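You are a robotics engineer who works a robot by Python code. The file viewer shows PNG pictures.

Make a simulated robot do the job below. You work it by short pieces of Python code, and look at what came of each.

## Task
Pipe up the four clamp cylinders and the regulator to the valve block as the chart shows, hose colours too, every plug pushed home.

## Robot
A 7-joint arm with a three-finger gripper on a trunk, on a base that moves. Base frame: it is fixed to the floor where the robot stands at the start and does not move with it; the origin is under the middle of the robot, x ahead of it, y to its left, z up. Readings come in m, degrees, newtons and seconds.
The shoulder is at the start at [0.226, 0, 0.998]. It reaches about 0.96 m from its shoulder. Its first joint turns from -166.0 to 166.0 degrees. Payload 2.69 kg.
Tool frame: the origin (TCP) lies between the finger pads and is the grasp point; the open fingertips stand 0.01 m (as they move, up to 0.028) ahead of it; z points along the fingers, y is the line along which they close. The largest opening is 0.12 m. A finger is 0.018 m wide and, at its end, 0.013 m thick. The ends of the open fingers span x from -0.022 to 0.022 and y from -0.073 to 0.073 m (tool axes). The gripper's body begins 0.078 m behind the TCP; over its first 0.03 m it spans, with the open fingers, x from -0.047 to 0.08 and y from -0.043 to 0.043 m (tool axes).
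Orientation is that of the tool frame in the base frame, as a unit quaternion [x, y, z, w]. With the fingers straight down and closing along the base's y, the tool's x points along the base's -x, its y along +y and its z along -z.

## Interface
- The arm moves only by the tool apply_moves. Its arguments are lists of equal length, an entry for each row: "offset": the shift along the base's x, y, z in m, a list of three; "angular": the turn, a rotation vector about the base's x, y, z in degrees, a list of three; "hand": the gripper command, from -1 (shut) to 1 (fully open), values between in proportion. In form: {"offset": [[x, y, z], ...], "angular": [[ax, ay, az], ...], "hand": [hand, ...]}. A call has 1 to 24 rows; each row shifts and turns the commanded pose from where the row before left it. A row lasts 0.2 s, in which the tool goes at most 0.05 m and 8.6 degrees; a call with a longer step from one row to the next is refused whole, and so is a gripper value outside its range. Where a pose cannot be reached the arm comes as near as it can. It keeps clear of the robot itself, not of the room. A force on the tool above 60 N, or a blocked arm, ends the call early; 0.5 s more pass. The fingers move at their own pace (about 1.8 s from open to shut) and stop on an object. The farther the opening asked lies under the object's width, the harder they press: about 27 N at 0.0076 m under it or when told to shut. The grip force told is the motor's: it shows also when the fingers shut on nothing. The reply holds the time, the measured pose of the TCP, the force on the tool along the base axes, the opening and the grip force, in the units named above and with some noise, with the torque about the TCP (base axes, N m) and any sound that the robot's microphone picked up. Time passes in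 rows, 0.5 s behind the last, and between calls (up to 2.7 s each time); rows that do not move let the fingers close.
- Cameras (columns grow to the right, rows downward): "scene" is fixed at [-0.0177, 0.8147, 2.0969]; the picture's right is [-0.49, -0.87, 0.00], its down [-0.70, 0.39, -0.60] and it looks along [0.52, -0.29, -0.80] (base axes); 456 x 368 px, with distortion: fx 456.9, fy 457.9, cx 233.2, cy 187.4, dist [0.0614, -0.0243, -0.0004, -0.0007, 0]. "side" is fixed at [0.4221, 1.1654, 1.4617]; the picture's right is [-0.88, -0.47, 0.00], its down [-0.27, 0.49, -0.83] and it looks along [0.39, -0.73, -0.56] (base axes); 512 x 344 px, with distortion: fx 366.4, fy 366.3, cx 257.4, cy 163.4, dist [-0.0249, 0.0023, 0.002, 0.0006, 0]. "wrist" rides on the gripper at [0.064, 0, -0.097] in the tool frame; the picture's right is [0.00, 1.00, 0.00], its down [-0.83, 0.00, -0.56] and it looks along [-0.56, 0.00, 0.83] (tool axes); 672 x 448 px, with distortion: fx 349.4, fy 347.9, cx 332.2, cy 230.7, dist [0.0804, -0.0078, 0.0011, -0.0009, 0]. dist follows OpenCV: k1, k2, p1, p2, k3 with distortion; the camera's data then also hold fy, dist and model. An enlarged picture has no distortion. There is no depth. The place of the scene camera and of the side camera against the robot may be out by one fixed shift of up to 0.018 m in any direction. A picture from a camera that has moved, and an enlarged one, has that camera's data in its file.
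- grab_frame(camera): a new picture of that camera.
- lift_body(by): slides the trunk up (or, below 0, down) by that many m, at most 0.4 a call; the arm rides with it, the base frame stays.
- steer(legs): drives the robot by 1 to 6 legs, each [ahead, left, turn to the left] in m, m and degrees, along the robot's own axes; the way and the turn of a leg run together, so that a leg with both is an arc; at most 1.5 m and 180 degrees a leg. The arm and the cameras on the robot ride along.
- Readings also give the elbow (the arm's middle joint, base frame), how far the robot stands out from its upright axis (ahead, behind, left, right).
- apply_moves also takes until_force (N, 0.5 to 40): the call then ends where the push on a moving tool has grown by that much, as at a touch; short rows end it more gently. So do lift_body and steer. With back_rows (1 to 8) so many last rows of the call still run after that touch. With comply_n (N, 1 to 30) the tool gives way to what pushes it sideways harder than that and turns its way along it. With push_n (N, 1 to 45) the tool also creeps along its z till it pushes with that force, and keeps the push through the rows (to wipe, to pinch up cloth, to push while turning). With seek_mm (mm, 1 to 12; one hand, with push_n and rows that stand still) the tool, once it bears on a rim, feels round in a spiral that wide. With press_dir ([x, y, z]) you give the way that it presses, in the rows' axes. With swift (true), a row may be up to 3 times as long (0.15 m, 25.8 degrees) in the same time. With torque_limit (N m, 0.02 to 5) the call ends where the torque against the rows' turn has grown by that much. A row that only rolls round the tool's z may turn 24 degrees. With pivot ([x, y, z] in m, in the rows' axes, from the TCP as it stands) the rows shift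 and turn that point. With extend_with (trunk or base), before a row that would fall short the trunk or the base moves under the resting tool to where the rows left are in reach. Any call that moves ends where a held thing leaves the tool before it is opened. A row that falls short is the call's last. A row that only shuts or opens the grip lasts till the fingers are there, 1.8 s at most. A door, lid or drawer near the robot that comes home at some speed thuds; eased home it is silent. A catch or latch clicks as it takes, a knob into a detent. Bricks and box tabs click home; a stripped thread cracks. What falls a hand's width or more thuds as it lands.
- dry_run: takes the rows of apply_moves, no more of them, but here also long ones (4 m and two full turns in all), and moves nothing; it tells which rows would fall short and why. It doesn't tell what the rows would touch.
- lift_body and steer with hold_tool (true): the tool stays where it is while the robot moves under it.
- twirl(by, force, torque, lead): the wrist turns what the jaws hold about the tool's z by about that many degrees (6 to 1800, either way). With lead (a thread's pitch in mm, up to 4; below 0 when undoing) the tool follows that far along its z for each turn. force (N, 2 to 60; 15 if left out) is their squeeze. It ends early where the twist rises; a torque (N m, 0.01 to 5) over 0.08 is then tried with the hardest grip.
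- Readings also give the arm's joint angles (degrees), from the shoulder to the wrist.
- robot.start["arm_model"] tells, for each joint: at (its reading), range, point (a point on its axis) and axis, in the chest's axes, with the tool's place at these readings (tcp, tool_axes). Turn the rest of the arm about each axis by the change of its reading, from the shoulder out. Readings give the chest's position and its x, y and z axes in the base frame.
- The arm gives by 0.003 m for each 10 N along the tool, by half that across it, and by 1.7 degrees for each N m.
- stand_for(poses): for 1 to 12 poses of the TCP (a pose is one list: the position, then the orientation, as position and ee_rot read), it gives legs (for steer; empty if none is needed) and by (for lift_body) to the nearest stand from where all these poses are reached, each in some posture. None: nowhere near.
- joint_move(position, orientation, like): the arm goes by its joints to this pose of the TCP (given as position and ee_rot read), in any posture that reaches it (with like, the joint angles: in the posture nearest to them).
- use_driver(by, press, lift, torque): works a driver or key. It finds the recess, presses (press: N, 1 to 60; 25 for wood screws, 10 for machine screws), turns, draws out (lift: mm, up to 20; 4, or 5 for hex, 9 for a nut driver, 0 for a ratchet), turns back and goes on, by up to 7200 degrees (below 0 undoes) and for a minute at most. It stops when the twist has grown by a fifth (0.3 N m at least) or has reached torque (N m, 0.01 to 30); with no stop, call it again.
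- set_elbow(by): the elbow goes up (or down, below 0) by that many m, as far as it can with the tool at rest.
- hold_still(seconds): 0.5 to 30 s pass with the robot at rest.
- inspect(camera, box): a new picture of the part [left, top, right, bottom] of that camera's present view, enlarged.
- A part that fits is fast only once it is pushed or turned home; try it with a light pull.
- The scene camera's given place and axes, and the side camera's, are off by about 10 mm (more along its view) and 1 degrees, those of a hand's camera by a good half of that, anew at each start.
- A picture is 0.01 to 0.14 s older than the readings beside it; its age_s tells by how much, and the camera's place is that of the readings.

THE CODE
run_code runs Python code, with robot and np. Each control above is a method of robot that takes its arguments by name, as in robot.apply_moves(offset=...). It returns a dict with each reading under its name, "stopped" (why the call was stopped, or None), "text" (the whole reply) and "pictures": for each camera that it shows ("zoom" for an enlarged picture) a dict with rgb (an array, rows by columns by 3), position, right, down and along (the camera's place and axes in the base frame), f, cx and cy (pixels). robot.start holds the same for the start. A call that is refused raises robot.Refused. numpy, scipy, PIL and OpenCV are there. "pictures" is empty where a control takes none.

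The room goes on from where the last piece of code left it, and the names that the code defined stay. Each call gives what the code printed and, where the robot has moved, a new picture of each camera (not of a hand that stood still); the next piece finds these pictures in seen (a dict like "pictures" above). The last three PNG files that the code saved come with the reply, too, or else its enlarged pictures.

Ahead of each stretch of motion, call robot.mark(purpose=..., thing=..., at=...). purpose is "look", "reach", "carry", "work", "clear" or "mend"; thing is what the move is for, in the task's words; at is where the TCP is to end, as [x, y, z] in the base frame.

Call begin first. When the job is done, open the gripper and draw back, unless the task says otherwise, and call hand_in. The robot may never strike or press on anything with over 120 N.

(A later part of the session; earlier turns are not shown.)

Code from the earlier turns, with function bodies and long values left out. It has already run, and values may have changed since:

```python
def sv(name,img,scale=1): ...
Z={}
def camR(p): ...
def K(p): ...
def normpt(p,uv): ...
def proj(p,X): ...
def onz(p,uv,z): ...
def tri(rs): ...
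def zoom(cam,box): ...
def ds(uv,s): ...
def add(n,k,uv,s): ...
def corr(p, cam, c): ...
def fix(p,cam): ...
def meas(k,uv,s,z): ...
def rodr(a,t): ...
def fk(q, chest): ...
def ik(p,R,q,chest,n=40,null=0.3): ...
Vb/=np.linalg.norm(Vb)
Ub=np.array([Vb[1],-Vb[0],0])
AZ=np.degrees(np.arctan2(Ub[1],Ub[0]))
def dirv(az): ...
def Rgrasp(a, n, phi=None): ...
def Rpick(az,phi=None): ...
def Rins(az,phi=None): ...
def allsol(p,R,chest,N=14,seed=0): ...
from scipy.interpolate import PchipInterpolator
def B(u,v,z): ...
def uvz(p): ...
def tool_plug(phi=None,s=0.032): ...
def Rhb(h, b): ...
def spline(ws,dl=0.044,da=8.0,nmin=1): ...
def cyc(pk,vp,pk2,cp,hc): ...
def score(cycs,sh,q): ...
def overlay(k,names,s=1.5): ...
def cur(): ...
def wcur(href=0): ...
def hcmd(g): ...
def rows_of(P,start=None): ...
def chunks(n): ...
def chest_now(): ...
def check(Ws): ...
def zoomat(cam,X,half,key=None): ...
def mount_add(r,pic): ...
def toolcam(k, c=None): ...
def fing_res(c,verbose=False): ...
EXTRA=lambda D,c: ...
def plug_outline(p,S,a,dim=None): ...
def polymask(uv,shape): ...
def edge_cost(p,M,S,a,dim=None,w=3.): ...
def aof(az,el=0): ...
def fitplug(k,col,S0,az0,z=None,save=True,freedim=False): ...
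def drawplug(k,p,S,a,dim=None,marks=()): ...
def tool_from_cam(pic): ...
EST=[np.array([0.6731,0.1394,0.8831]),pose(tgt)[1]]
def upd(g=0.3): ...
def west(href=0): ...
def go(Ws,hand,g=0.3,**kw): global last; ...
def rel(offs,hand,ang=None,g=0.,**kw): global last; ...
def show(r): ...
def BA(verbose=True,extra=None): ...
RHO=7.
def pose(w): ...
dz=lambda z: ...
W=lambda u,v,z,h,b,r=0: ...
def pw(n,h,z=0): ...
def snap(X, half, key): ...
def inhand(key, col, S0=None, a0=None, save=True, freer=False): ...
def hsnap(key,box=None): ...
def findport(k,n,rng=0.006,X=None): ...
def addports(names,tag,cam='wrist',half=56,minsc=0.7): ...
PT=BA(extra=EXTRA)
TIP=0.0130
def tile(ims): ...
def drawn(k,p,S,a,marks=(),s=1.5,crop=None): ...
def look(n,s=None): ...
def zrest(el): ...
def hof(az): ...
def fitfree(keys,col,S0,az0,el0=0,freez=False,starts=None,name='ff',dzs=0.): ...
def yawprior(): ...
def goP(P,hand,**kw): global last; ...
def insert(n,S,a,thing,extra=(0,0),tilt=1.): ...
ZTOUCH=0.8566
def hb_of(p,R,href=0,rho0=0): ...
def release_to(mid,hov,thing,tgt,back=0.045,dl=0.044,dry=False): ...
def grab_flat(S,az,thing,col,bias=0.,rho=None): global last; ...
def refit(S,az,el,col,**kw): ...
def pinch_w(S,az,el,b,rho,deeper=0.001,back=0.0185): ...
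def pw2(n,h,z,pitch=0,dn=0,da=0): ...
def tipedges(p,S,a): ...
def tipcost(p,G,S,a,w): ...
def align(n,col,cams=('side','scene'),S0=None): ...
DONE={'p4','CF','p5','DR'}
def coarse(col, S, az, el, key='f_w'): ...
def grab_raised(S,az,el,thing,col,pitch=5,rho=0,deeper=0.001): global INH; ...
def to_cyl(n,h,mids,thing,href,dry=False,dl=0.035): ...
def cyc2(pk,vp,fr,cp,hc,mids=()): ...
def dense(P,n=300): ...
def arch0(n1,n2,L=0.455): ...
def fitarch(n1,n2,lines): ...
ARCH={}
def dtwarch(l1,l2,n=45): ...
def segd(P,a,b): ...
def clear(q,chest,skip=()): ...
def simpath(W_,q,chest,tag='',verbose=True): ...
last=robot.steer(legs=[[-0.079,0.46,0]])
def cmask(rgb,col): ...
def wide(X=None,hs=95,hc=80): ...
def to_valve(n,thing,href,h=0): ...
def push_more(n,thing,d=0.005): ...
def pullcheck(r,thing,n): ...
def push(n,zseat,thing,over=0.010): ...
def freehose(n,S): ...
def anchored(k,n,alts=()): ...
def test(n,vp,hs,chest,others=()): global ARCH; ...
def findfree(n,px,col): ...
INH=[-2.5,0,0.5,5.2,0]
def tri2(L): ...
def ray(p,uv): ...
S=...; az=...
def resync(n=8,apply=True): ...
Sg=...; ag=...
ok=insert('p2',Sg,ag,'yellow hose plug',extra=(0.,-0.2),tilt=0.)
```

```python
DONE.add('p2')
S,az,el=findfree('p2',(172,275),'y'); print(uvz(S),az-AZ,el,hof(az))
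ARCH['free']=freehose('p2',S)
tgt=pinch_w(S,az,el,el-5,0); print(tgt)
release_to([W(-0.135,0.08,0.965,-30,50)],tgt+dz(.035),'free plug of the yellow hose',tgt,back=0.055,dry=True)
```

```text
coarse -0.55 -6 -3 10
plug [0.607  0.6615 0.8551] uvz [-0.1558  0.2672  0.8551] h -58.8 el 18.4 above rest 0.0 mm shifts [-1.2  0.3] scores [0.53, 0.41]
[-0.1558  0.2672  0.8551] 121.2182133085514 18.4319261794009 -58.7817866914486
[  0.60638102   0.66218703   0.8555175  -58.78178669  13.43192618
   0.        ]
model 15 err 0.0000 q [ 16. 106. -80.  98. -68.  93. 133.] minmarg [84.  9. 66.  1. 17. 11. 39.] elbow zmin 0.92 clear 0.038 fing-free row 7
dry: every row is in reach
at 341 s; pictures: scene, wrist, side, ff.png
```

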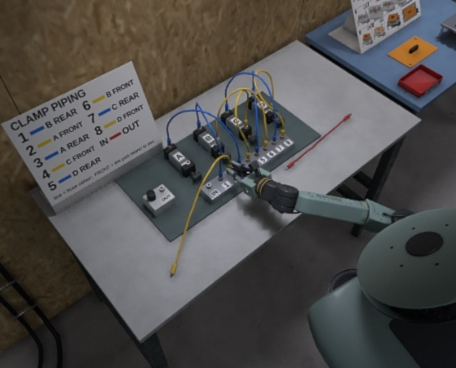

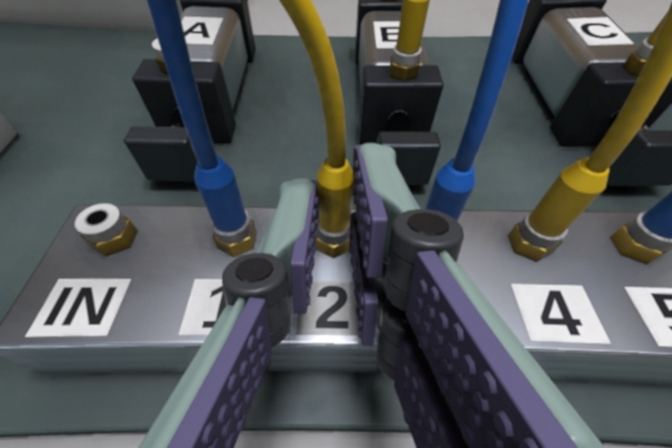

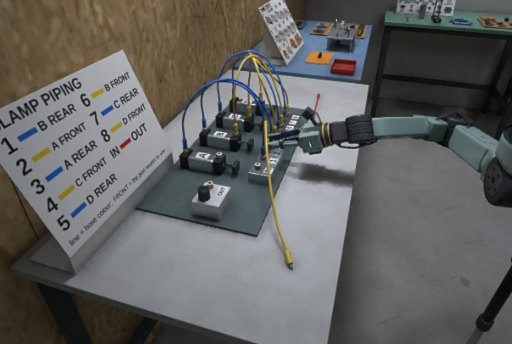

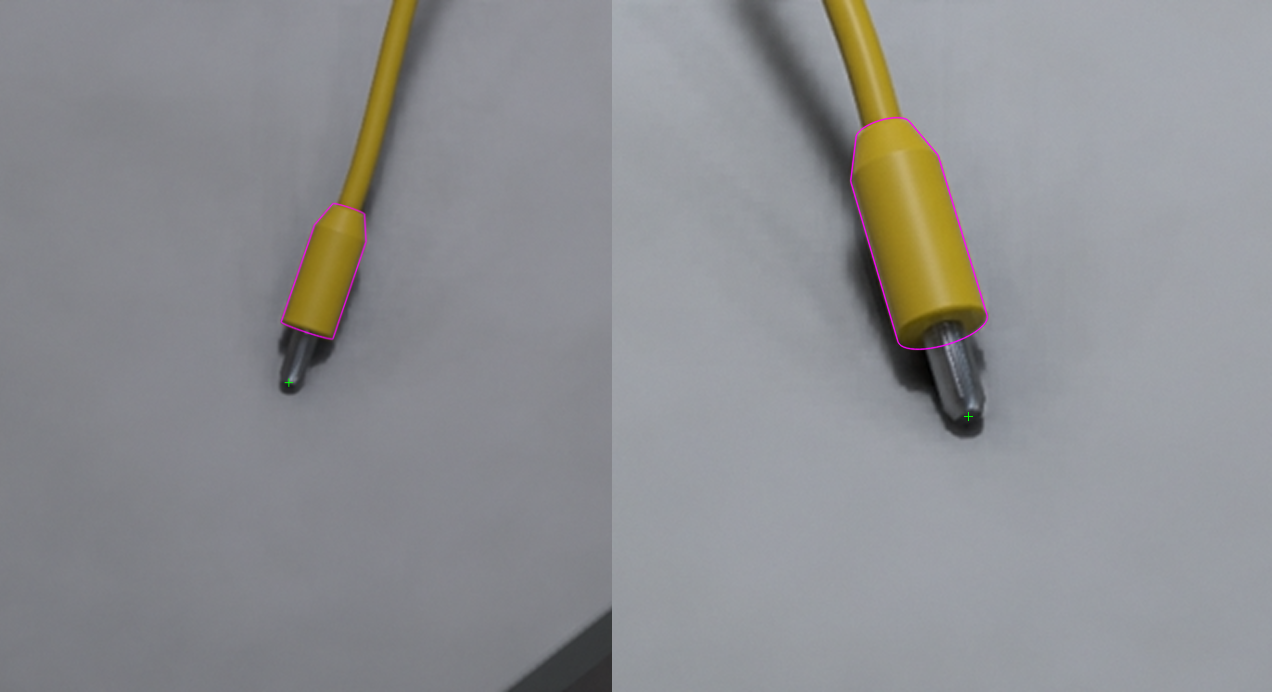

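```python
for M,bk in (([W(-0.135,0.07,0.965,-36,42)],0.05),([W(-0.10,-0.02,0.95,-22,62),W(-0.145,0.12,0.955,-45,35)],0.045),([W(-0.12,0.03,0.96,-34,50)],0.045)):
    release_to(M,tgt+dz(.035),'free plug of the yellow hose',tgt,back=bk,dry=True)
```

```text
model 15 err 0.0000 q [ 16. 107. -81.  98. -68.  93. 132.] minmarg [84. 10. 66.  3. 17. 12. 40.] elbow zmin 0.92 clear 0.035 fing-free row 12
dry: every row is in reach
model 15 err 0.0000 q [ 16. 107. -81.  98. -68.  93. 132.] minmarg [85.  9. 66.  5. 18. 11. 40.] elbow zmin 0.93 clear 0.031 fing-free row 8
dry: every row is in reach
model 15 err 0.0000 q [ 16. 107. -81.  98. -68.  93. 132.] minmarg [85. 10. 66.  4. 18. 12. 40.] elbow zmin 0.93 clear 0.027 fing-free row 11
dry: every row is in reach
at 341 s; pictures: scene, wrist, side
```

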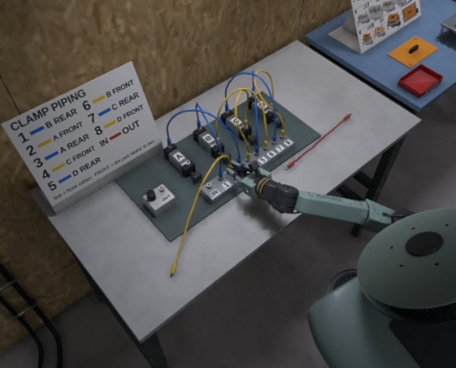

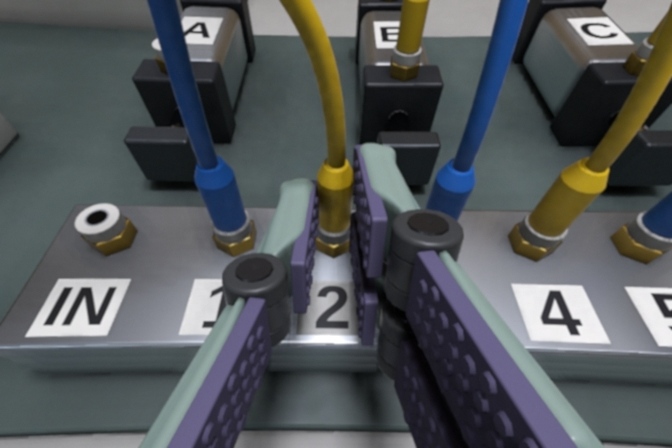

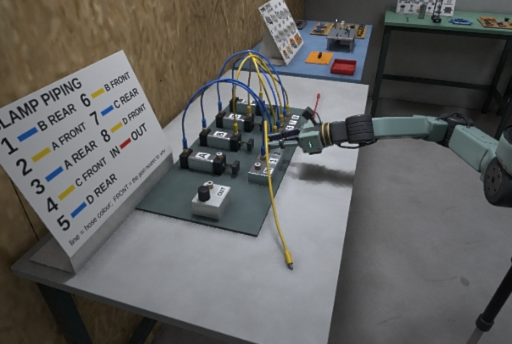

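```python
ok=release_to([W(-0.105,-0.02,0.95,-22,62),W(-0.15,0.12,0.955,-45,35)],tgt+dz(.035),'free plug of the yellow hose',tgt,back=0.047)
del ARCH['free']
if ok: S,az,el=refit(S,az,el,'y')
```

```text
model 15 err 0.0000 q [ 16. 107. -81.  98. -68.  93. 132.] minmarg [85.  9. 66.  4. 17. 11. 40.] elbow zmin 0.92 clear 0.037 fing-free row 8
dry: every row is in reach
{'stopped': None, 'time': 342.3, 'position': [0.7906, 0.3319, 0.925], 'contact_force': [0.3, 1.0, -1.1], 'ft_torque': [0.02, -0.01, 0.02], 'finger_gap': 0.0228, 'gripper_force': 0.1, 'joint angles': [74.6, 77.9, -83.8, 132.6, -150.4, 54.8, 58.4], 'elbow': [0.3494, 0.0146, 0.926]}
  meas-cmd mm [ 2.6  0.8 -1.6]
{'stopped': None, 'time': 345.7, 'position': [0.6185, 0.6523, 0.9224], 'contact_force': [0.2, -1.0, -0.3], 'ft_torque': [0.03, -0.01, 0.0], 'finger_gap': 0.0228, 'gripper_force': 0.0, 'joint angles': [14.8, 103.4, -78.1, 97.2, -70.8, 96.2, 133.7], 'elbow': [0.5697, 0.2912, 1.0837]}
  meas-cmd mm [2.  1.3 1.4] deg [-0.32  0.1  -0.38]
plug [0.6064 0.6611 0.8552] uvz [-0.1565  0.267   0.8552] h -58.4 el 18.9 above rest 0.0 mm shifts [-1.9  0.5 -0.5 -0.4] scores [0.54, 0.46, 0.22]
at 346 s; pictures: scene, wrist, side, ff.png
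```

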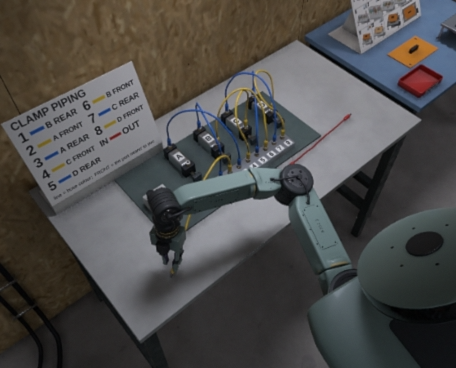

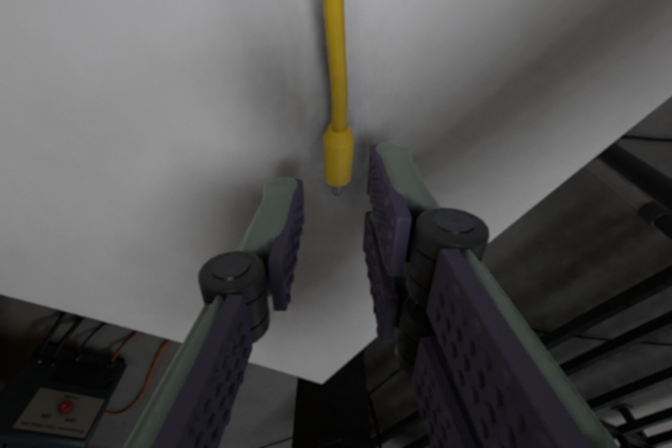

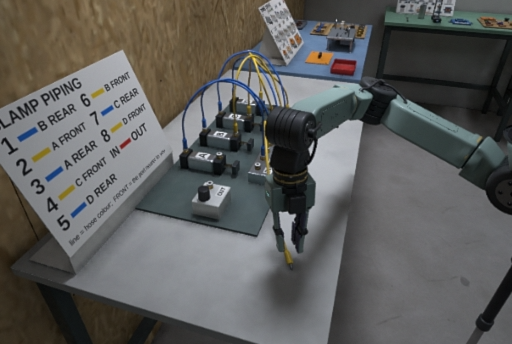

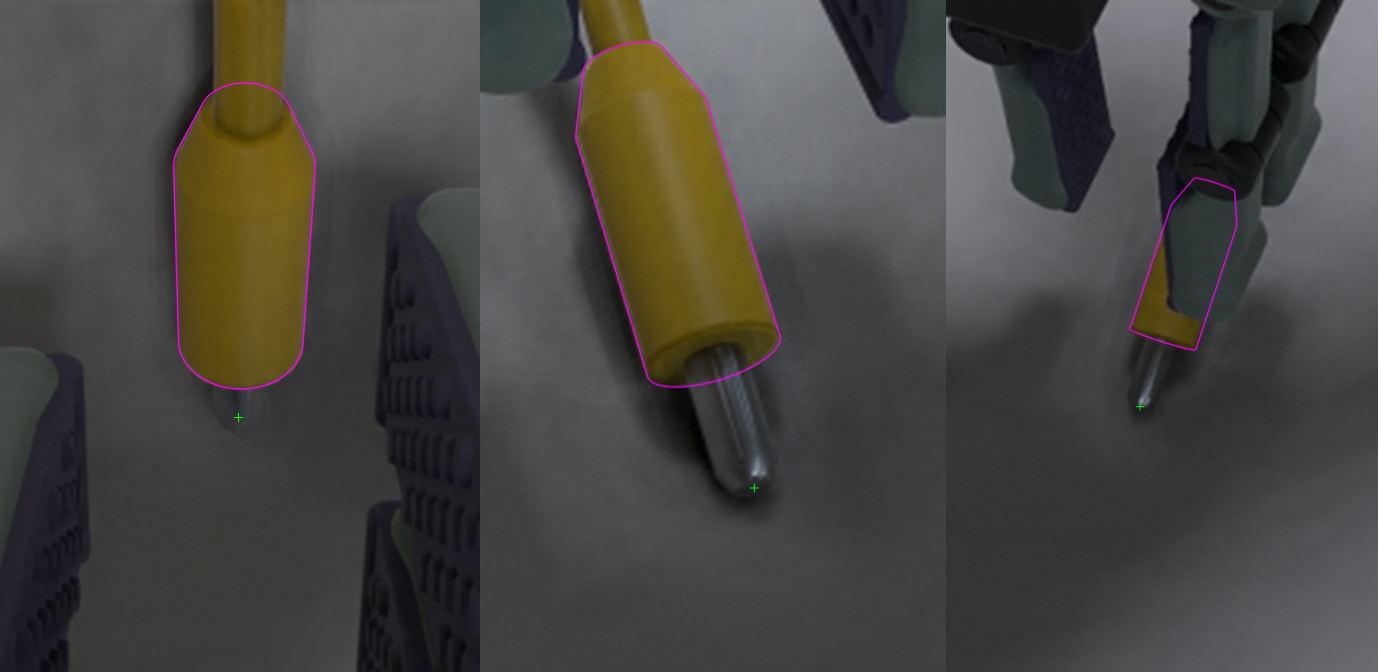

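```python
ok=grab_raised(S,az,el,'free plug of the yellow hose','y',pitch=5,rho=0); print(ok)
for h in (-25,-35,-42):
    MID=[W(-0.10,0.195,0.95,(h-58)/2,42),W(-0.01,0.10,1.005,h-2,72),W(0.085,0.022,0.99,h,84)]
    Ws=to_cyl('AF',h,MID,'yellow hose plug',-58,dry=True)
```

```text
{'stopped': None, 'time': 348.0, 'position': [0.6168, 0.6517, 0.886], 'contact_force': [-0.1, -0.1, 0.9], 'ft_torque': [0.01, 0.01, 0.01], 'finger_gap': 0.0133, 'gripper_force': 26.4, 'joint angles': [15.3, 100.0, -80.4, 100.1, -74.6, 94.2, 133.9], 'elbow': [0.5747, 0.2848, 1.0674]}
  >> mean force: [0.01, -0.03, -0.06]
  meas-cmd mm [ 1.1  0.8 -0.2] deg [-0.19  0.11  0.12]
in hand: along,y,n (mm), pitch,yaw [ 0.96 -0.2   2.01  3.42  0.41] score 0.48
True
model 16 err 0.0000 q [  33.  105.  -93.  105. -142.   82.   93.] minmarg [131.   7.  54.  36.  22.  11.  38.] elbow zmin 1.08 clear 0.054 hand-BR row 15
dry: every row is in reach
model 16 err 0.0000 q [  26.  108.  -97.   99. -139.   90.  100.] minmarg [138.   5.  50.  42.  25.   8.  38.] elbow zmin 1.08 clear 0.069 fing-BR row 14
dry: every row is in reach
model 15 err 0.0000 q [  21.  110. -100.   94. -135.   94.  104.] minmarg [143.   3.  47.  47.  29.   6.  38.] elbow zmin 1.08 clear 0.074 fing-BR row 13
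dry: every row is in reach
at 348 s; pictures: scene, wrist, side, ih.png
```

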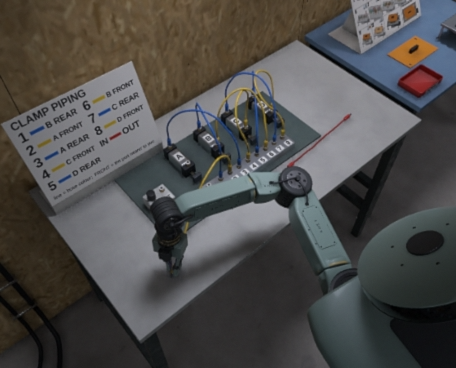

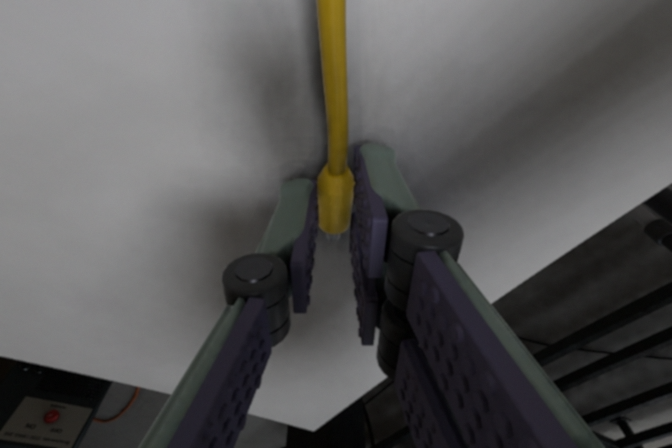

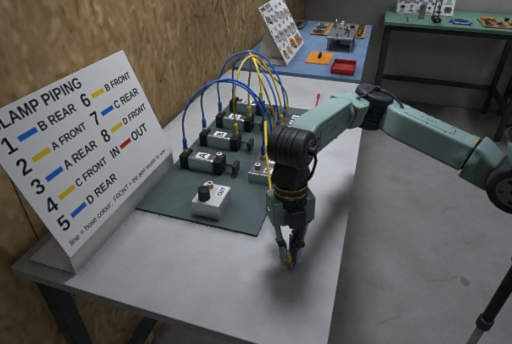

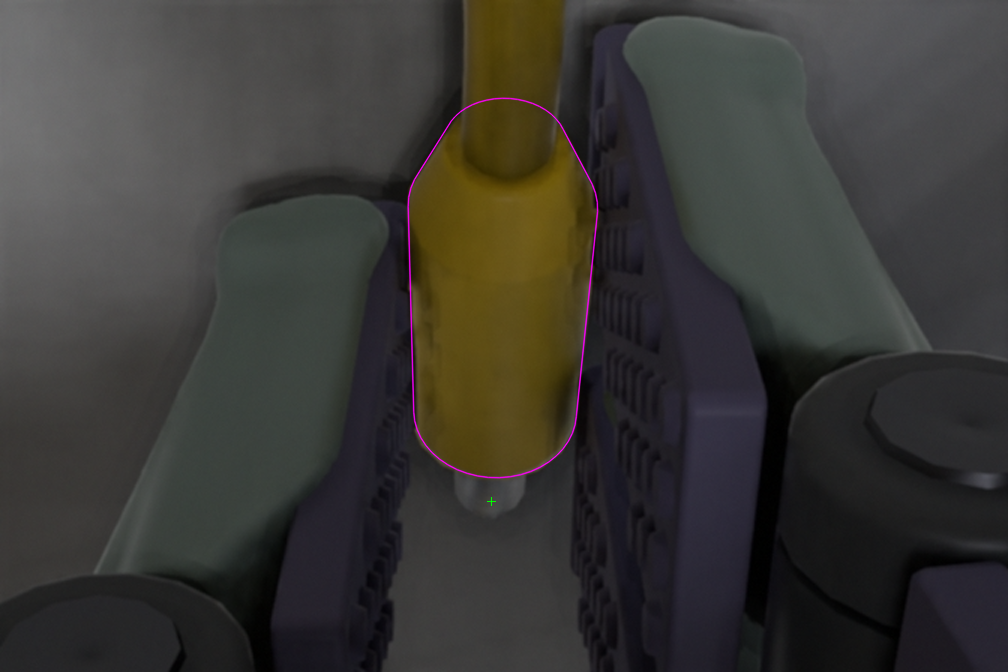

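```python
h=-25; MID=[W(-0.10,0.195,0.95,(h-58)/2,42),W(-0.01,0.10,1.005,h-2,72),W(0.085,0.022,0.99,h,84)]
ok=to_cyl('AF',h,MID,'yellow hose plug',-58)
if ok:
    wide(B(.08,-.08,1.0)); Sg,ag=align('AF','y',S0=INH)
```

```text
model 16 err 0.0000 q [  33.  105.  -93.  105. -142.   82.   93.] minmarg [131.   7.  54.  36.  22.  11.  38.] elbow zmin 1.08 clear 0.054 hand-BR row 15
dry: every row is in reach
{'stopped': None, 'time': 351.7, 'position': [0.8962, 0.4555, 0.9622], 'contact_force': [0.4, -0.9, 0.0], 'ft_torque': [-0.02, 0.0, 0.0], 'finger_gap': 0.0133, 'gripper_force': 26.5, 'joint angles': [33.2, 105.5, -93.2, 104.7, -142.4, 81.8, 94.0], 'elbow': [0.5317, 0.1857, 1.0929]}
  meas-cmd mm [ 1.3  0.5 -2.1] deg [ 0.04 -0.07 -0.03]
  anchor al_wrist AF shift mm [-1.1  1.3 -0.8] sc 0.76
  anchor al_side AF shift mm [ 0.1 -0.1  0.2] sc 1.10
  anchor al_scene AF shift mm [0.3 0.  0.2] sc 0.90
in hand along,y,n mm / pitch,yaw [-0.41 -0.33  1.22  5.43  0.82] scores [0.36, 0.17, 0.16]
tip - hole: n -0.4 y -1.8 z 10.2 mm; lean n 0.4 y -0.8 deg
at 356 s; pictures: scene, wrist, side, ar_s.png, ar_c.png, al.png
```

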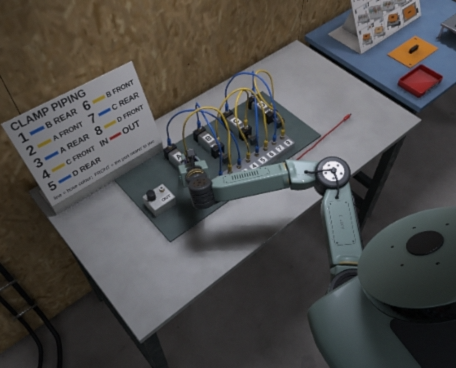

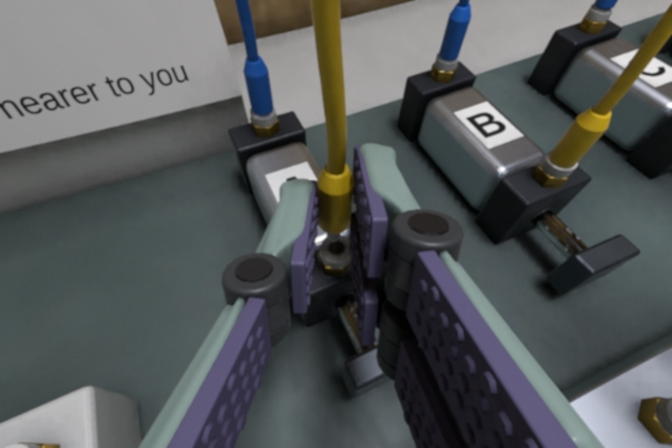

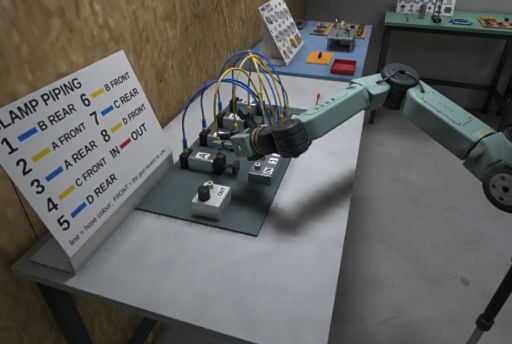

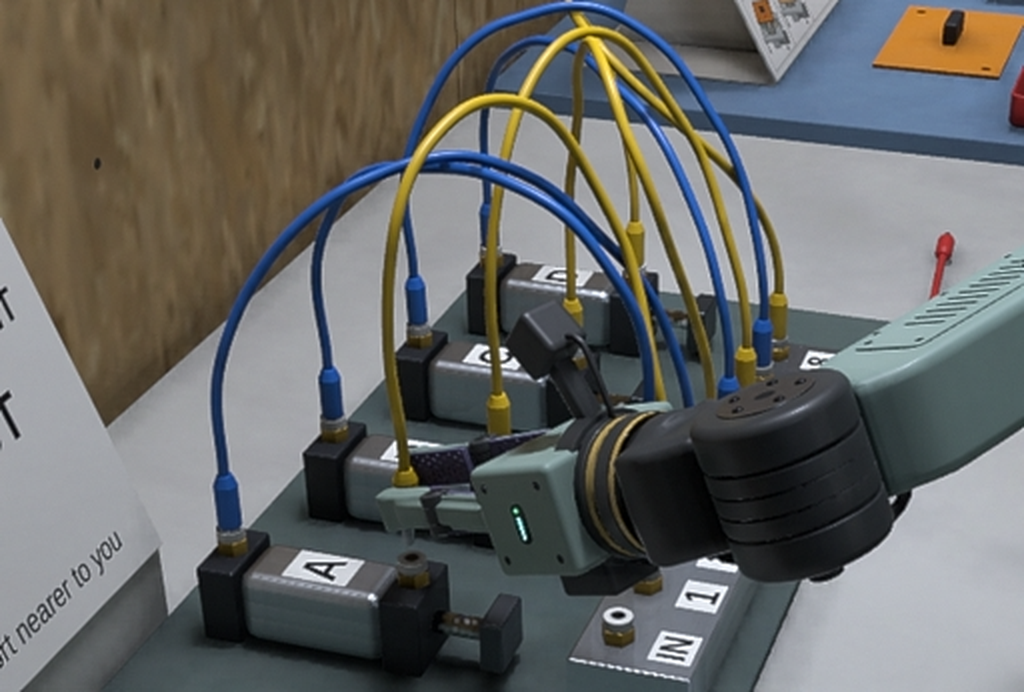

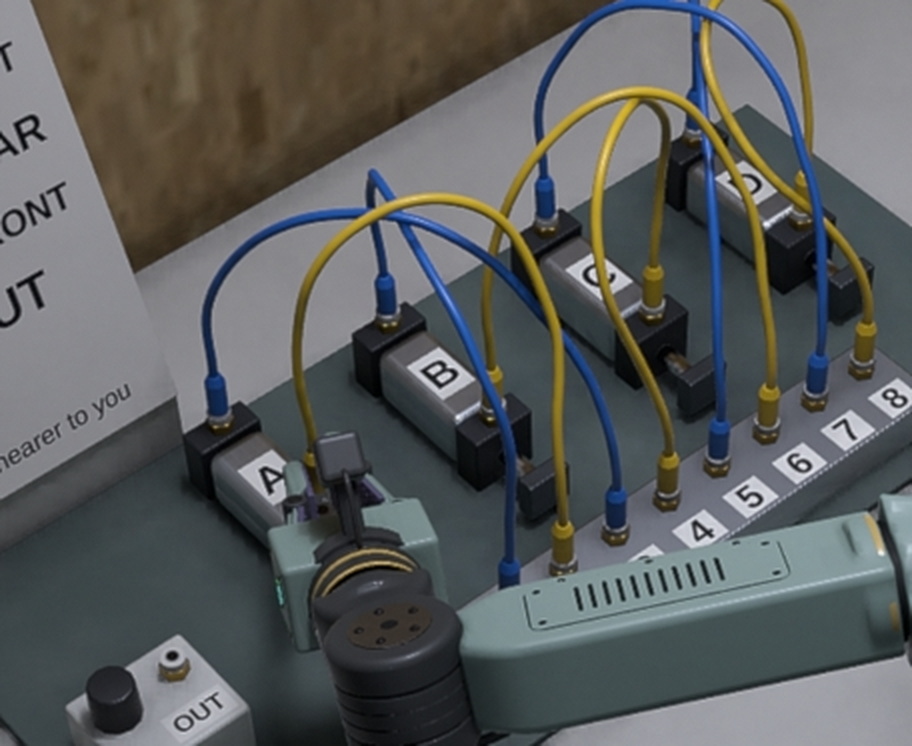

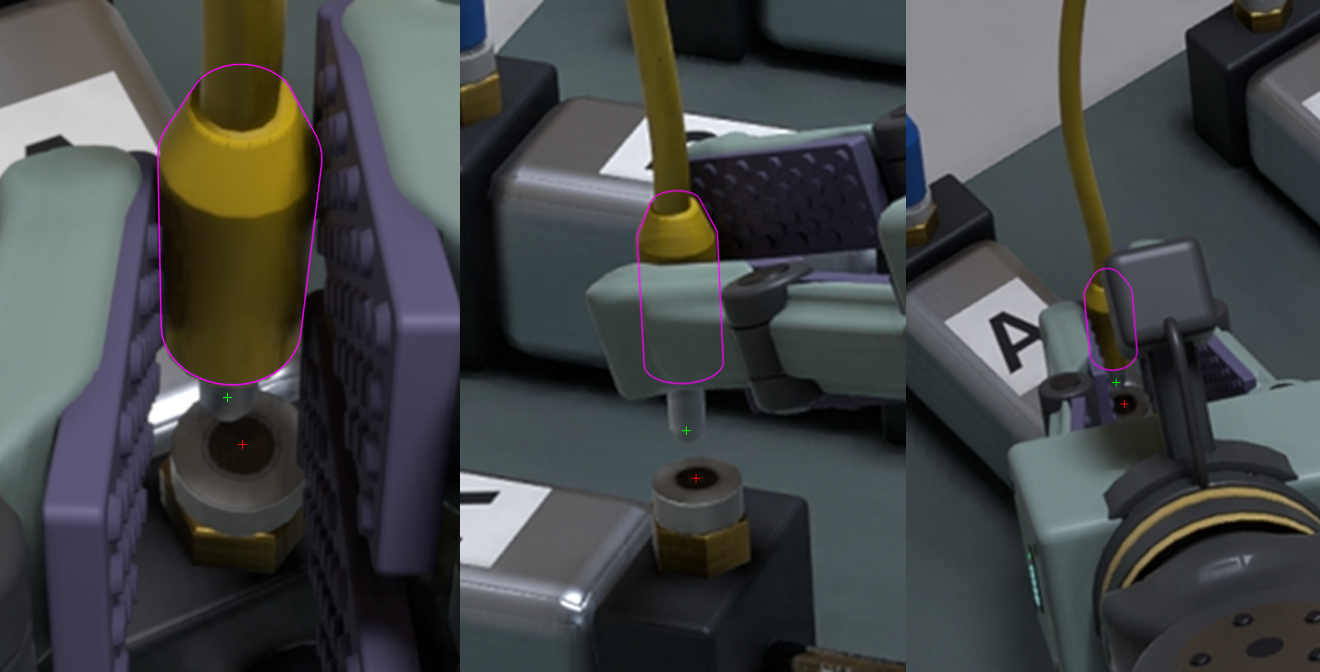

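```python
ok=insert('AF',Sg,ag,'yellow hose plug',extra=(0.,-0.2),tilt=0.); print(ok)
```

```text
{'stopped': None, 'time': 357.9, 'position': [0.898, 0.4541, 0.9467], 'contact_force': [0.0, -0.6, 2.7], 'ft_torque': [-0.04, -0.07, -0.02], 'finger_gap': 0.0133, 'gripper_force': 27.3, 'joint angles': [33.2, 104.3, -94.5, 105.1, -144.2, 81.6, 95.1], 'elbow': [0.5326, 0.1826, 1.0836]}
  to go mm 6.2
{'stopped': None, 'time': 359.9, 'position': [0.8952, 0.4539, 0.9401], 'contact_force': [0.0, 0.7, 15.4], 'ft_torque': [-0.12, -0.37, 0.02], 'finger_gap': 0.0133, 'gripper_force': 27.1, 'joint angles': [33.0, 103.4, -95.6, 105.5, -146.5, 81.8, 96.3], 'elbow': [0.5318, 0.1806, 1.0779]}
  >> heard: snap
  meas-cmd mm [-0.1  0.4  9.6]
  to go mm -0.4 SNAP
{'stopped': None, 'time': 361.0, 'position': [0.8969, 0.4553, 0.9406], 'contact_force': [-2.9, 1.5, -6.7], 'ft_torque': [0.03, 0.12, 0.01], 'finger_gap': 0.0133, 'gripper_force': 26.7, 'joint angles': [33.2, 103.8, -94.6, 105.0, -144.0, 81.6, 94.9], 'elbow': [0.5339, 0.1836, 1.0801]}
  >> mean force: [-2.2, 1.0, -5.99]
  meas-cmd mm [ 1.6  1.8 -2.6]
True
at 361 s; pictures: scene, wrist, side, look.png
```

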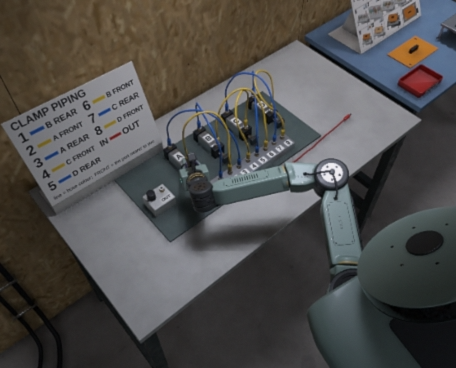

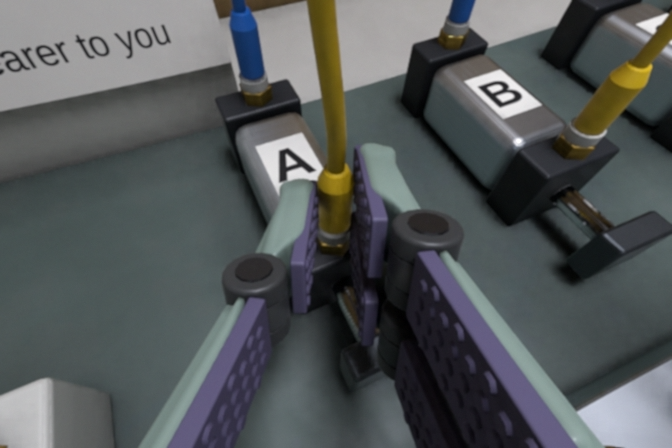

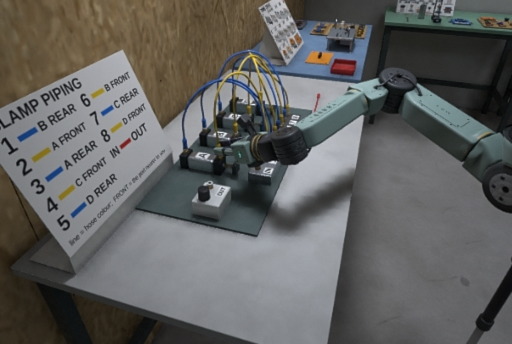

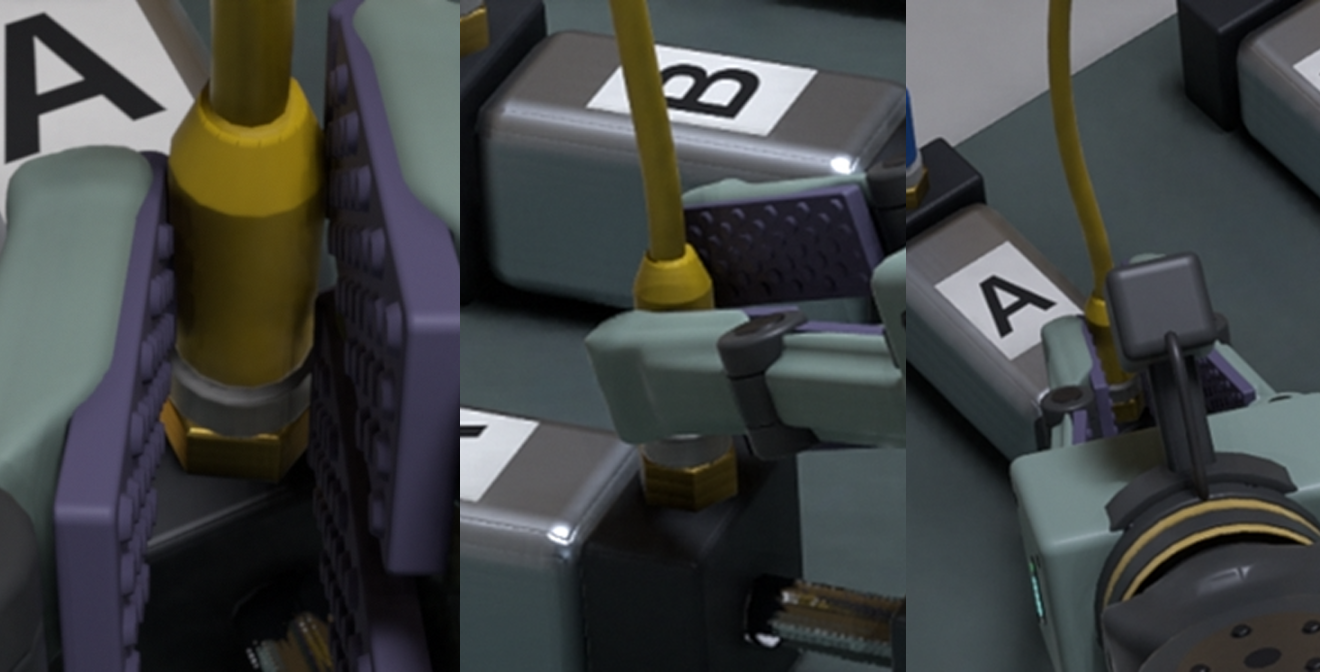

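```python
DONE.add('AF'); ARCH['AF']=dense(arch0('p2','AF'),120)
S=PT['ri']-TIP*Vb; az=AZ+90
zoomat('scene',S,40,'f_c2'); zoomat('side',S,30,'f_s2'); sv('t.png',tile([Z['f_c2']['rgb'],Z['f_s2']['rgb']]))
tgt=np.r_[S[:2],ZTOUCH,hof(az),0,RHO]; hov=tgt+dz(0.035); print(tgt,uvz(S))
for M in ([W(-0.04,0.04,.975,-30,62),W(-0.125,-0.08,.965,-58,30,3),W(-0.115,-0.22,.93,-82,7,6)],
          [W(-0.05,0.04,.975,-30,58),W(-0.14,-0.09,.96,-60,24,3)]):
    release_to(M,hov,'red hose plug',tgt,back=0.055,dry=True)
def trail(path,Ls,e0):
    e=np.array(e0,float); P=np.array(path,float); t=np.linspace(0,len(P)-1,300); f=PchipInterpolator(np.arange(len(P)),np.c_[P,Ls])
    for x in f(t):
        d=e-x[:2]; e=x[:2]+d/np.linalg.norm(d)*x[2]
    return e,np.degrees(np.arctan2(d[1],d[0]))
for path in ([(-.094,-.28),(-.11,-.18),(-.1,-.06),(-.02,0),(0,0)],[(-.094,-.28),(-.14,-.18),(-.13,-.05),(-.02,0),(0,0)],[(-.094,-.28),(-.14,-.16),(-.13,-.0),(-.02,0.005),(0,0)]):
    print(trail(path,[.36,.33,.29,.25,.245],(-.063,-.637)))
```

```text
[  0.77021521   0.13610744   0.8566     -90.           0.
   7.        ] [-0.0941 -0.2794  0.8549]
model 17 err 0.0000 q [ 52. 105. -93.  50. -59. 107.  82.] minmarg [107.  10.  54.  29.  22.   8.  73.] elbow zmin 1.09 clear 0.034 hand-DF row 16
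dry: every row is in reach
model 17 err 0.0000 q [ 52. 105. -93.  50. -59. 107.  82.] minmarg [104.  11.  54.  28.  22.   8.  73.] elbow zmin 1.09 clear 0.034 hand-DF row 16
dry: every row is in reach
(array([-0.0770818 , -0.23255837]), np.float64(-108.33785126756837))
(array([-0.09240375, -0.22690647]), np.float64(-112.15776400340475))
(array([-0.09942013, -0.22392105]), np.float64(-113.94104655037115))
at 361 s; pictures: scene, wrist, side, t.png
```

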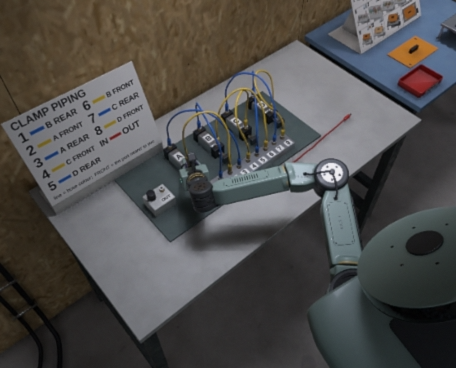

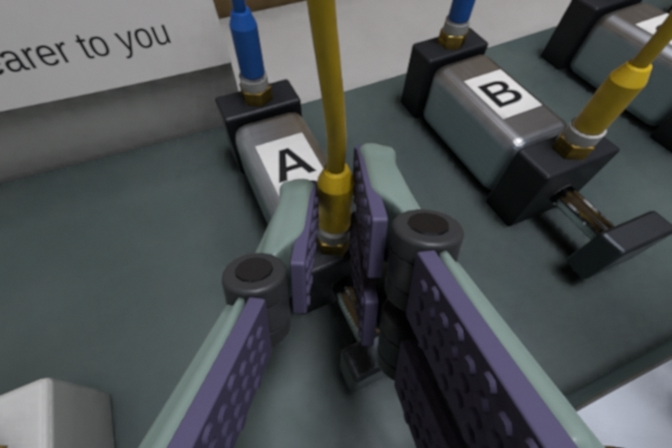

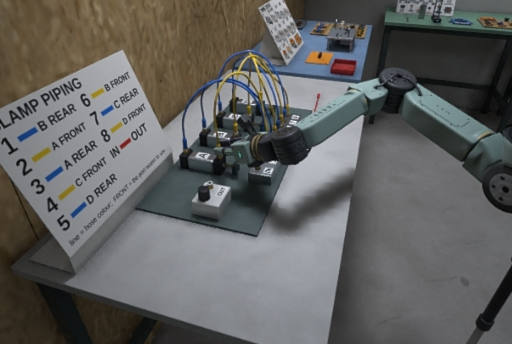

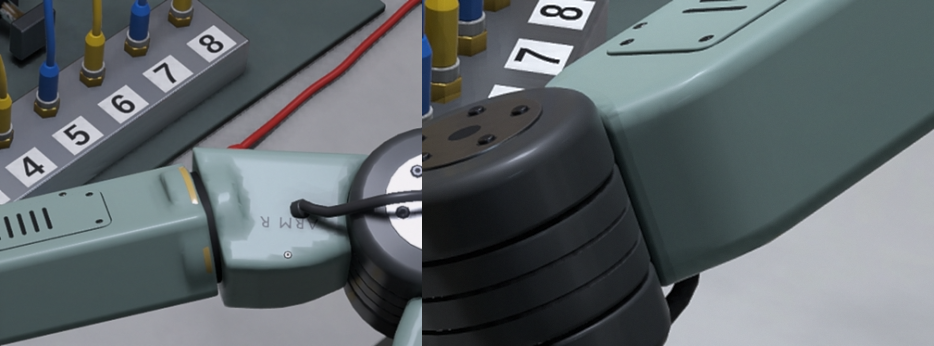

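```python
MR=[W(-0.05,0.04,.975,-30,58),W(-0.14,-0.09,.96,-60,24,3)]
w0=west(-25); Ws=spline([w0]+MR+[hov,tgt])
q=simpath(Ws,np.array(last['joint angles']),chest_now(),'approach')
end=pw('IN',0,0.025)
for h_end in (0,-15):
    end=pw('IN',h_end,0.025)
    Wc=spline([tgt,tgt+[0,0,.03,0,2,-1],W(-0.14,-0.16,0.925,-66,28,3),W(-0.125,-0.025,0.945,-32,62,1),W(-0.03,0.003,0.942,h_end-3,87),end+dz(.004),end],dl=0.035,da=7.8)
    simpath(Wc,q,chest_now(),'carry')
```

```text
approach 17 err 0.0000 q [ 53. 103. -96.  53. -58. 103.  82.] minmarg [105.  11.  51.  33.  29.   7.  74.] elbow zmin 1.07 clear 0.025 fing-AF row 0
carry 18 err 0.0000 q [  61.   93.  -86.  134. -153.   64.   79.] minmarg [101.  10.  52.   7.  11.  12.  71.] elbow zmin 1.02 clear 0.021 fing-BR row 17
carry 17 err 0.0000 q [  50.  105.  -91.  132. -152.   82.   99.] minmarg [101.  10.  52.  10.  12.  11.  71.] elbow zmin 1.09 clear 0.026 fing-BR row 16
at 361 s; pictures: none, as the robot has not moved
```

```python
ok=release_to(MR,hov,'red hose plug',tgt,back=0.055)
if ok:
    snap(tgt[:3],110,'f_w'); S,az=fitplug('f_w','r',S,az)
```

```text
model 17 err 0.0000 q [ 52. 105. -93.  50. -59. 107.  82.] minmarg [104.  11.  54.  28.  22.   8.  73.] elbow zmin 1.09 clear 0.034 hand-DF row 16
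dry: every row is in reach
{'stopped': None, 'time': 362.0, 'position': [0.8845, 0.4562, 0.9429], 'contact_force': [0.4, -0.4, -0.5], 'ft_torque': [0.0, 0.01, 0.04], 'finger_gap': 0.0228, 'gripper_force': 0.1, 'joint angles': [33.6, 104.0, -94.4, 107.2, -144.5, 83.1, 95.8], 'elbow': [0.533, 0.1771, 1.0821]}
  meas-cmd mm [ 0.9 -0.3  0.7]
{'stopped': None, 'time': 366.1, 'position': [0.7817, 0.1139, 0.9183], 'contact_force': [0.0, 0.2, 0.2], 'ft_torque': [-0.02, -0.02, -0.01], 'finger_gap': 0.0228, 'gripper_force': 0.1, 'joint angles': [51.1, 102.5, -88.9, 48.2, -63.1, 109.4, 82.3], 'elbow': [0.467, 0.0941, 1.0775]}
  meas-cmd mm [ 4.3 -1.4  0.7] deg [ 0.21 -0.07  0.22]
fit f_w [0.7684 0.1365 0.8552] uv [-0.0959 -0.2787  0.8552] h -85.3 score 0.53 []
at 366 s; pictures: scene, wrist, side, f_w.png
```

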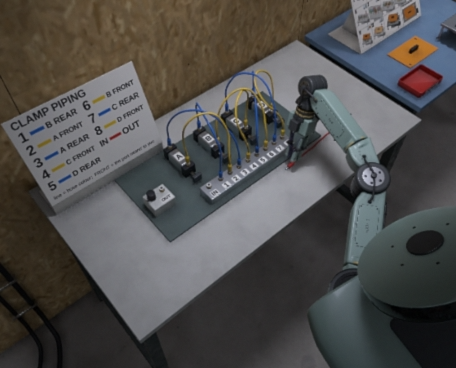

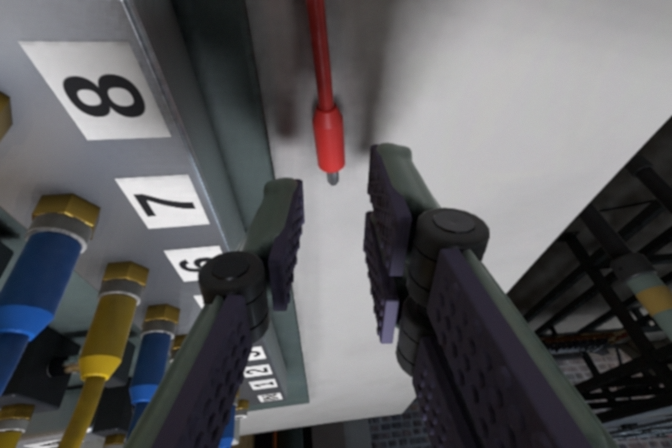

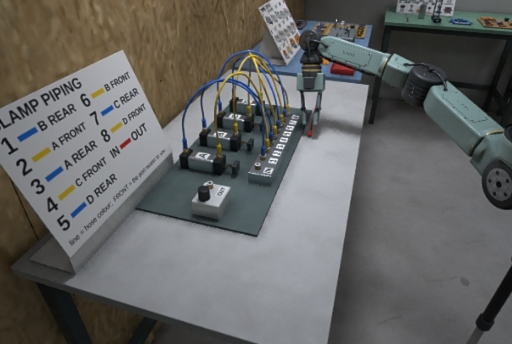

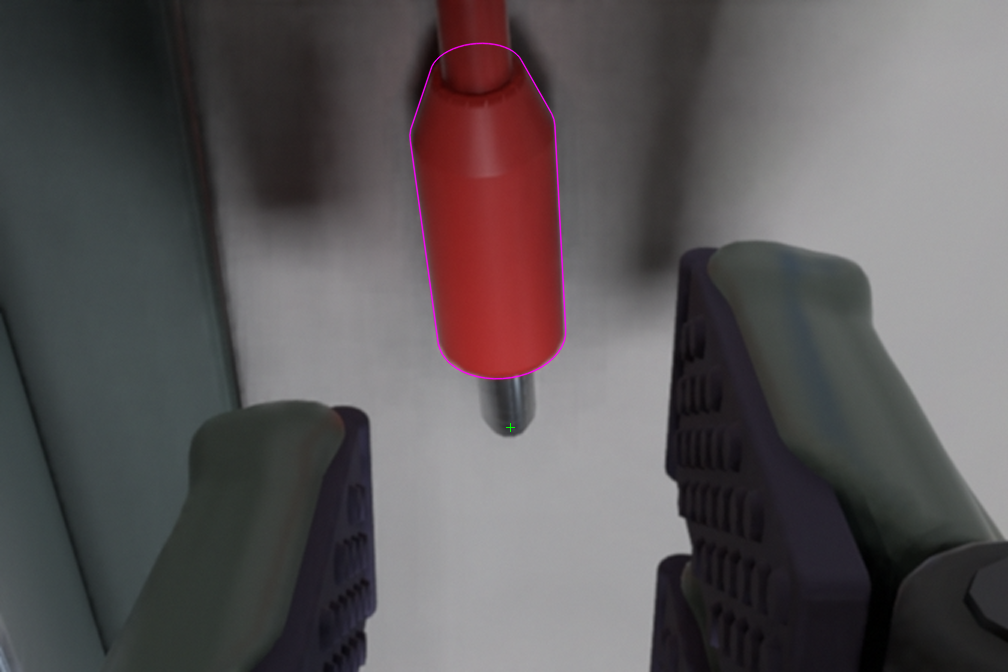

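```python
p=fix(Z['f_w'],'wrist')
for px in ((200,130),(215,230),(230,330)):
    print(uvz(onz(p,(px[0]/1.5,px[1]/1.5),0.853)))
print(uvz(S),uvz(S-0.0185*aof(az)))
p=fix(seen['wrist'],'wrist')
for px in ((140,30),(185,140),(205,195)): print('block edge',uvz(onz(p,px,0.888)))
```

```text
[-0.0692 -0.3027  0.853 ]
[-0.0691 -0.2919  0.853 ]
[-0.069  -0.2796  0.853 ]
[-0.0959 -0.2787  0.8552] [-0.0944 -0.2971  0.8552]
block edge [-0.0459 -0.3511  0.888 ]
block edge [-0.0456 -0.3208  0.888 ]
block edge [-0.0448 -0.2967  0.888 ]
at 366 s; pictures: none, as the robot has not moved
```

```python
ok=grab_flat(S,az,'red hose plug','r',bias=0.0015,rho=6); print(ok)
```

```text
{'stopped': None, 'time': 366.9, 'position': [0.7767, 0.1173, 0.8866], 'contact_force': [0.0, 0.4, 0.4], 'ft_torque': [0.05, -0.02, 0.03], 'finger_gap': 0.0228, 'gripper_force': 0.1, 'joint angles': [53.2, 100.2, -89.4, 53.6, -64.6, 106.4, 79.5], 'elbow': [0.4634, 0.0837, 1.0605]}
  meas-cmd mm [ 1.5  0.7 -0. ] deg [-0.   -0.07 -0.03]
{'stopped': None, 'time': 370.8, 'position': [0.7755, 0.118, 0.8811], 'contact_force': [-1.3, 0.0, 2.1], 'ft_torque': [-0.04, 0.04, -0.01], 'finger_gap': 0.0134, 'gripper_force': 27.0, 'joint angles': [53.7, 99.9, -89.6, 54.4, -64.7, 106.0, 79.8], 'elbow': [0.4597, 0.0791, 1.0617]}
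  >> mean force: [-1.23, -0.35, 2.11] | a touch in row 8; it went on from row 10
  touch height vs expected mm -1.5
in hand: along,y,n (mm), pitch,yaw [-0.17  0.28  1.7  -1.68 -1.82] score 0.41
True
at 371 s; pictures: scene, wrist, side, ih.png
```

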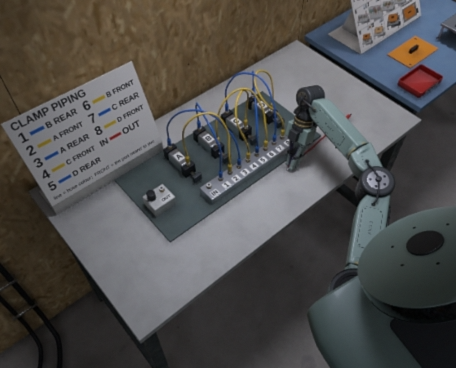

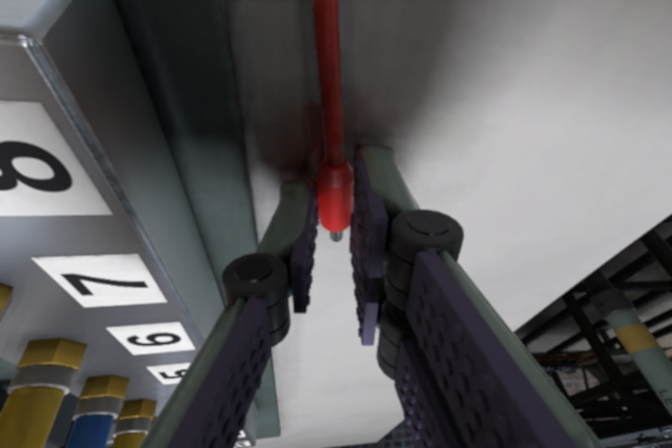

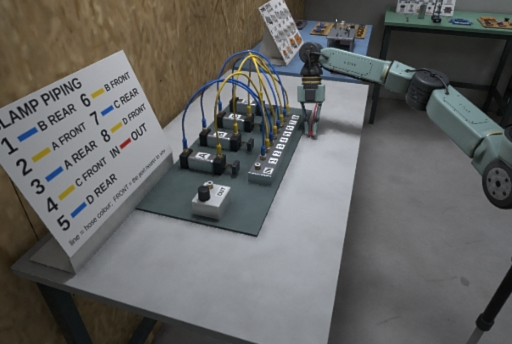

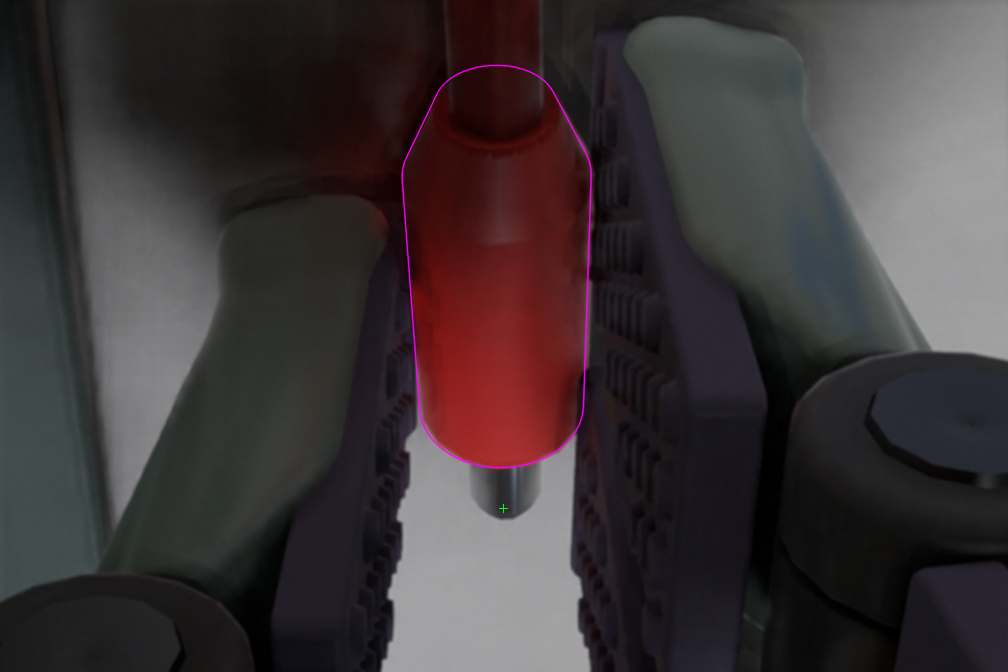

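```python
w0=west(-85); hI=-8; end=pw('IN',hI,0.025)
path=[(-.095,-.28),(-.10,-.275),(-.155,-.16),(-.135,-.02),(-.03,.003),(0,0)]
print(trail(path,[.36,.36,.33,.29,.25,.245],(-.063,-.637)))
Wc=spline([w0,w0+np.r_[-0.005*Ub+0.005*Vb+[0,0,.03],0,2,-1],W(-0.155,-0.16,0.925,-66,28,3),W(-0.135,-0.02,0.945,-36,60,1),W(-0.03,0.003,0.942,hI-3,87),end+dz(.004),end],dl=0.033,da=7.8); Wc=np.r_[[w0+dz(0.005)],Wc]
check(Wc)
robot.mark(purpose='carry',thing='red hose plug to valve port IN',at=pose(pw('IN',hI))[0].round(3).tolist())
if go(Wc,-1): Sg,ag=align('IN','r')
```

```text
(array([-0.10215595, -0.22268624]), np.float64(-114.64300031080437))
model 19 err 0.0000 q [  55.  100.  -89.  134. -154.   74.   91.] minmarg [99. 10. 55.  8. 10. 10. 68.] elbow zmin 1.06 clear 0.024 fing-BR row 18
dry: every row is in reach
{'stopped': None, 'time': 375.1, 'position': [0.7823, 0.4284, 0.9483], 'contact_force': [-0.9, 0.4, -0.4], 'ft_torque': [0.01, 0.04, 0.0], 'finger_gap': 0.0134, 'gripper_force': 27.2, 'joint angles': [55.3, 102.0, -90.3, 133.9, -153.9, 72.6, 93.2], 'elbow': [0.4505, 0.0753, 1.0764]}
  meas-cmd mm [-1.8  1.4 -1.1] deg [0.02 0.22 0.3 ]
  anchor al_wrist IN shift mm [-0.9  0.7 -0.6] sc 1.06
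  anchor al_side IN shift mm [0.2 0.  0.1] sc 1.39
  no anchor in al_scene
in hand along,y,n mm / pitch,yaw [-2.05  0.09  0.85  0.47 -0.89] scores [0.39, 0.21, 0.26]
tip - hole: n -0.5 y -1.0 z 13.1 mm; lean n 0.4 y 0.9 deg
at 378 s; pictures: scene, wrist, side, al.png
```

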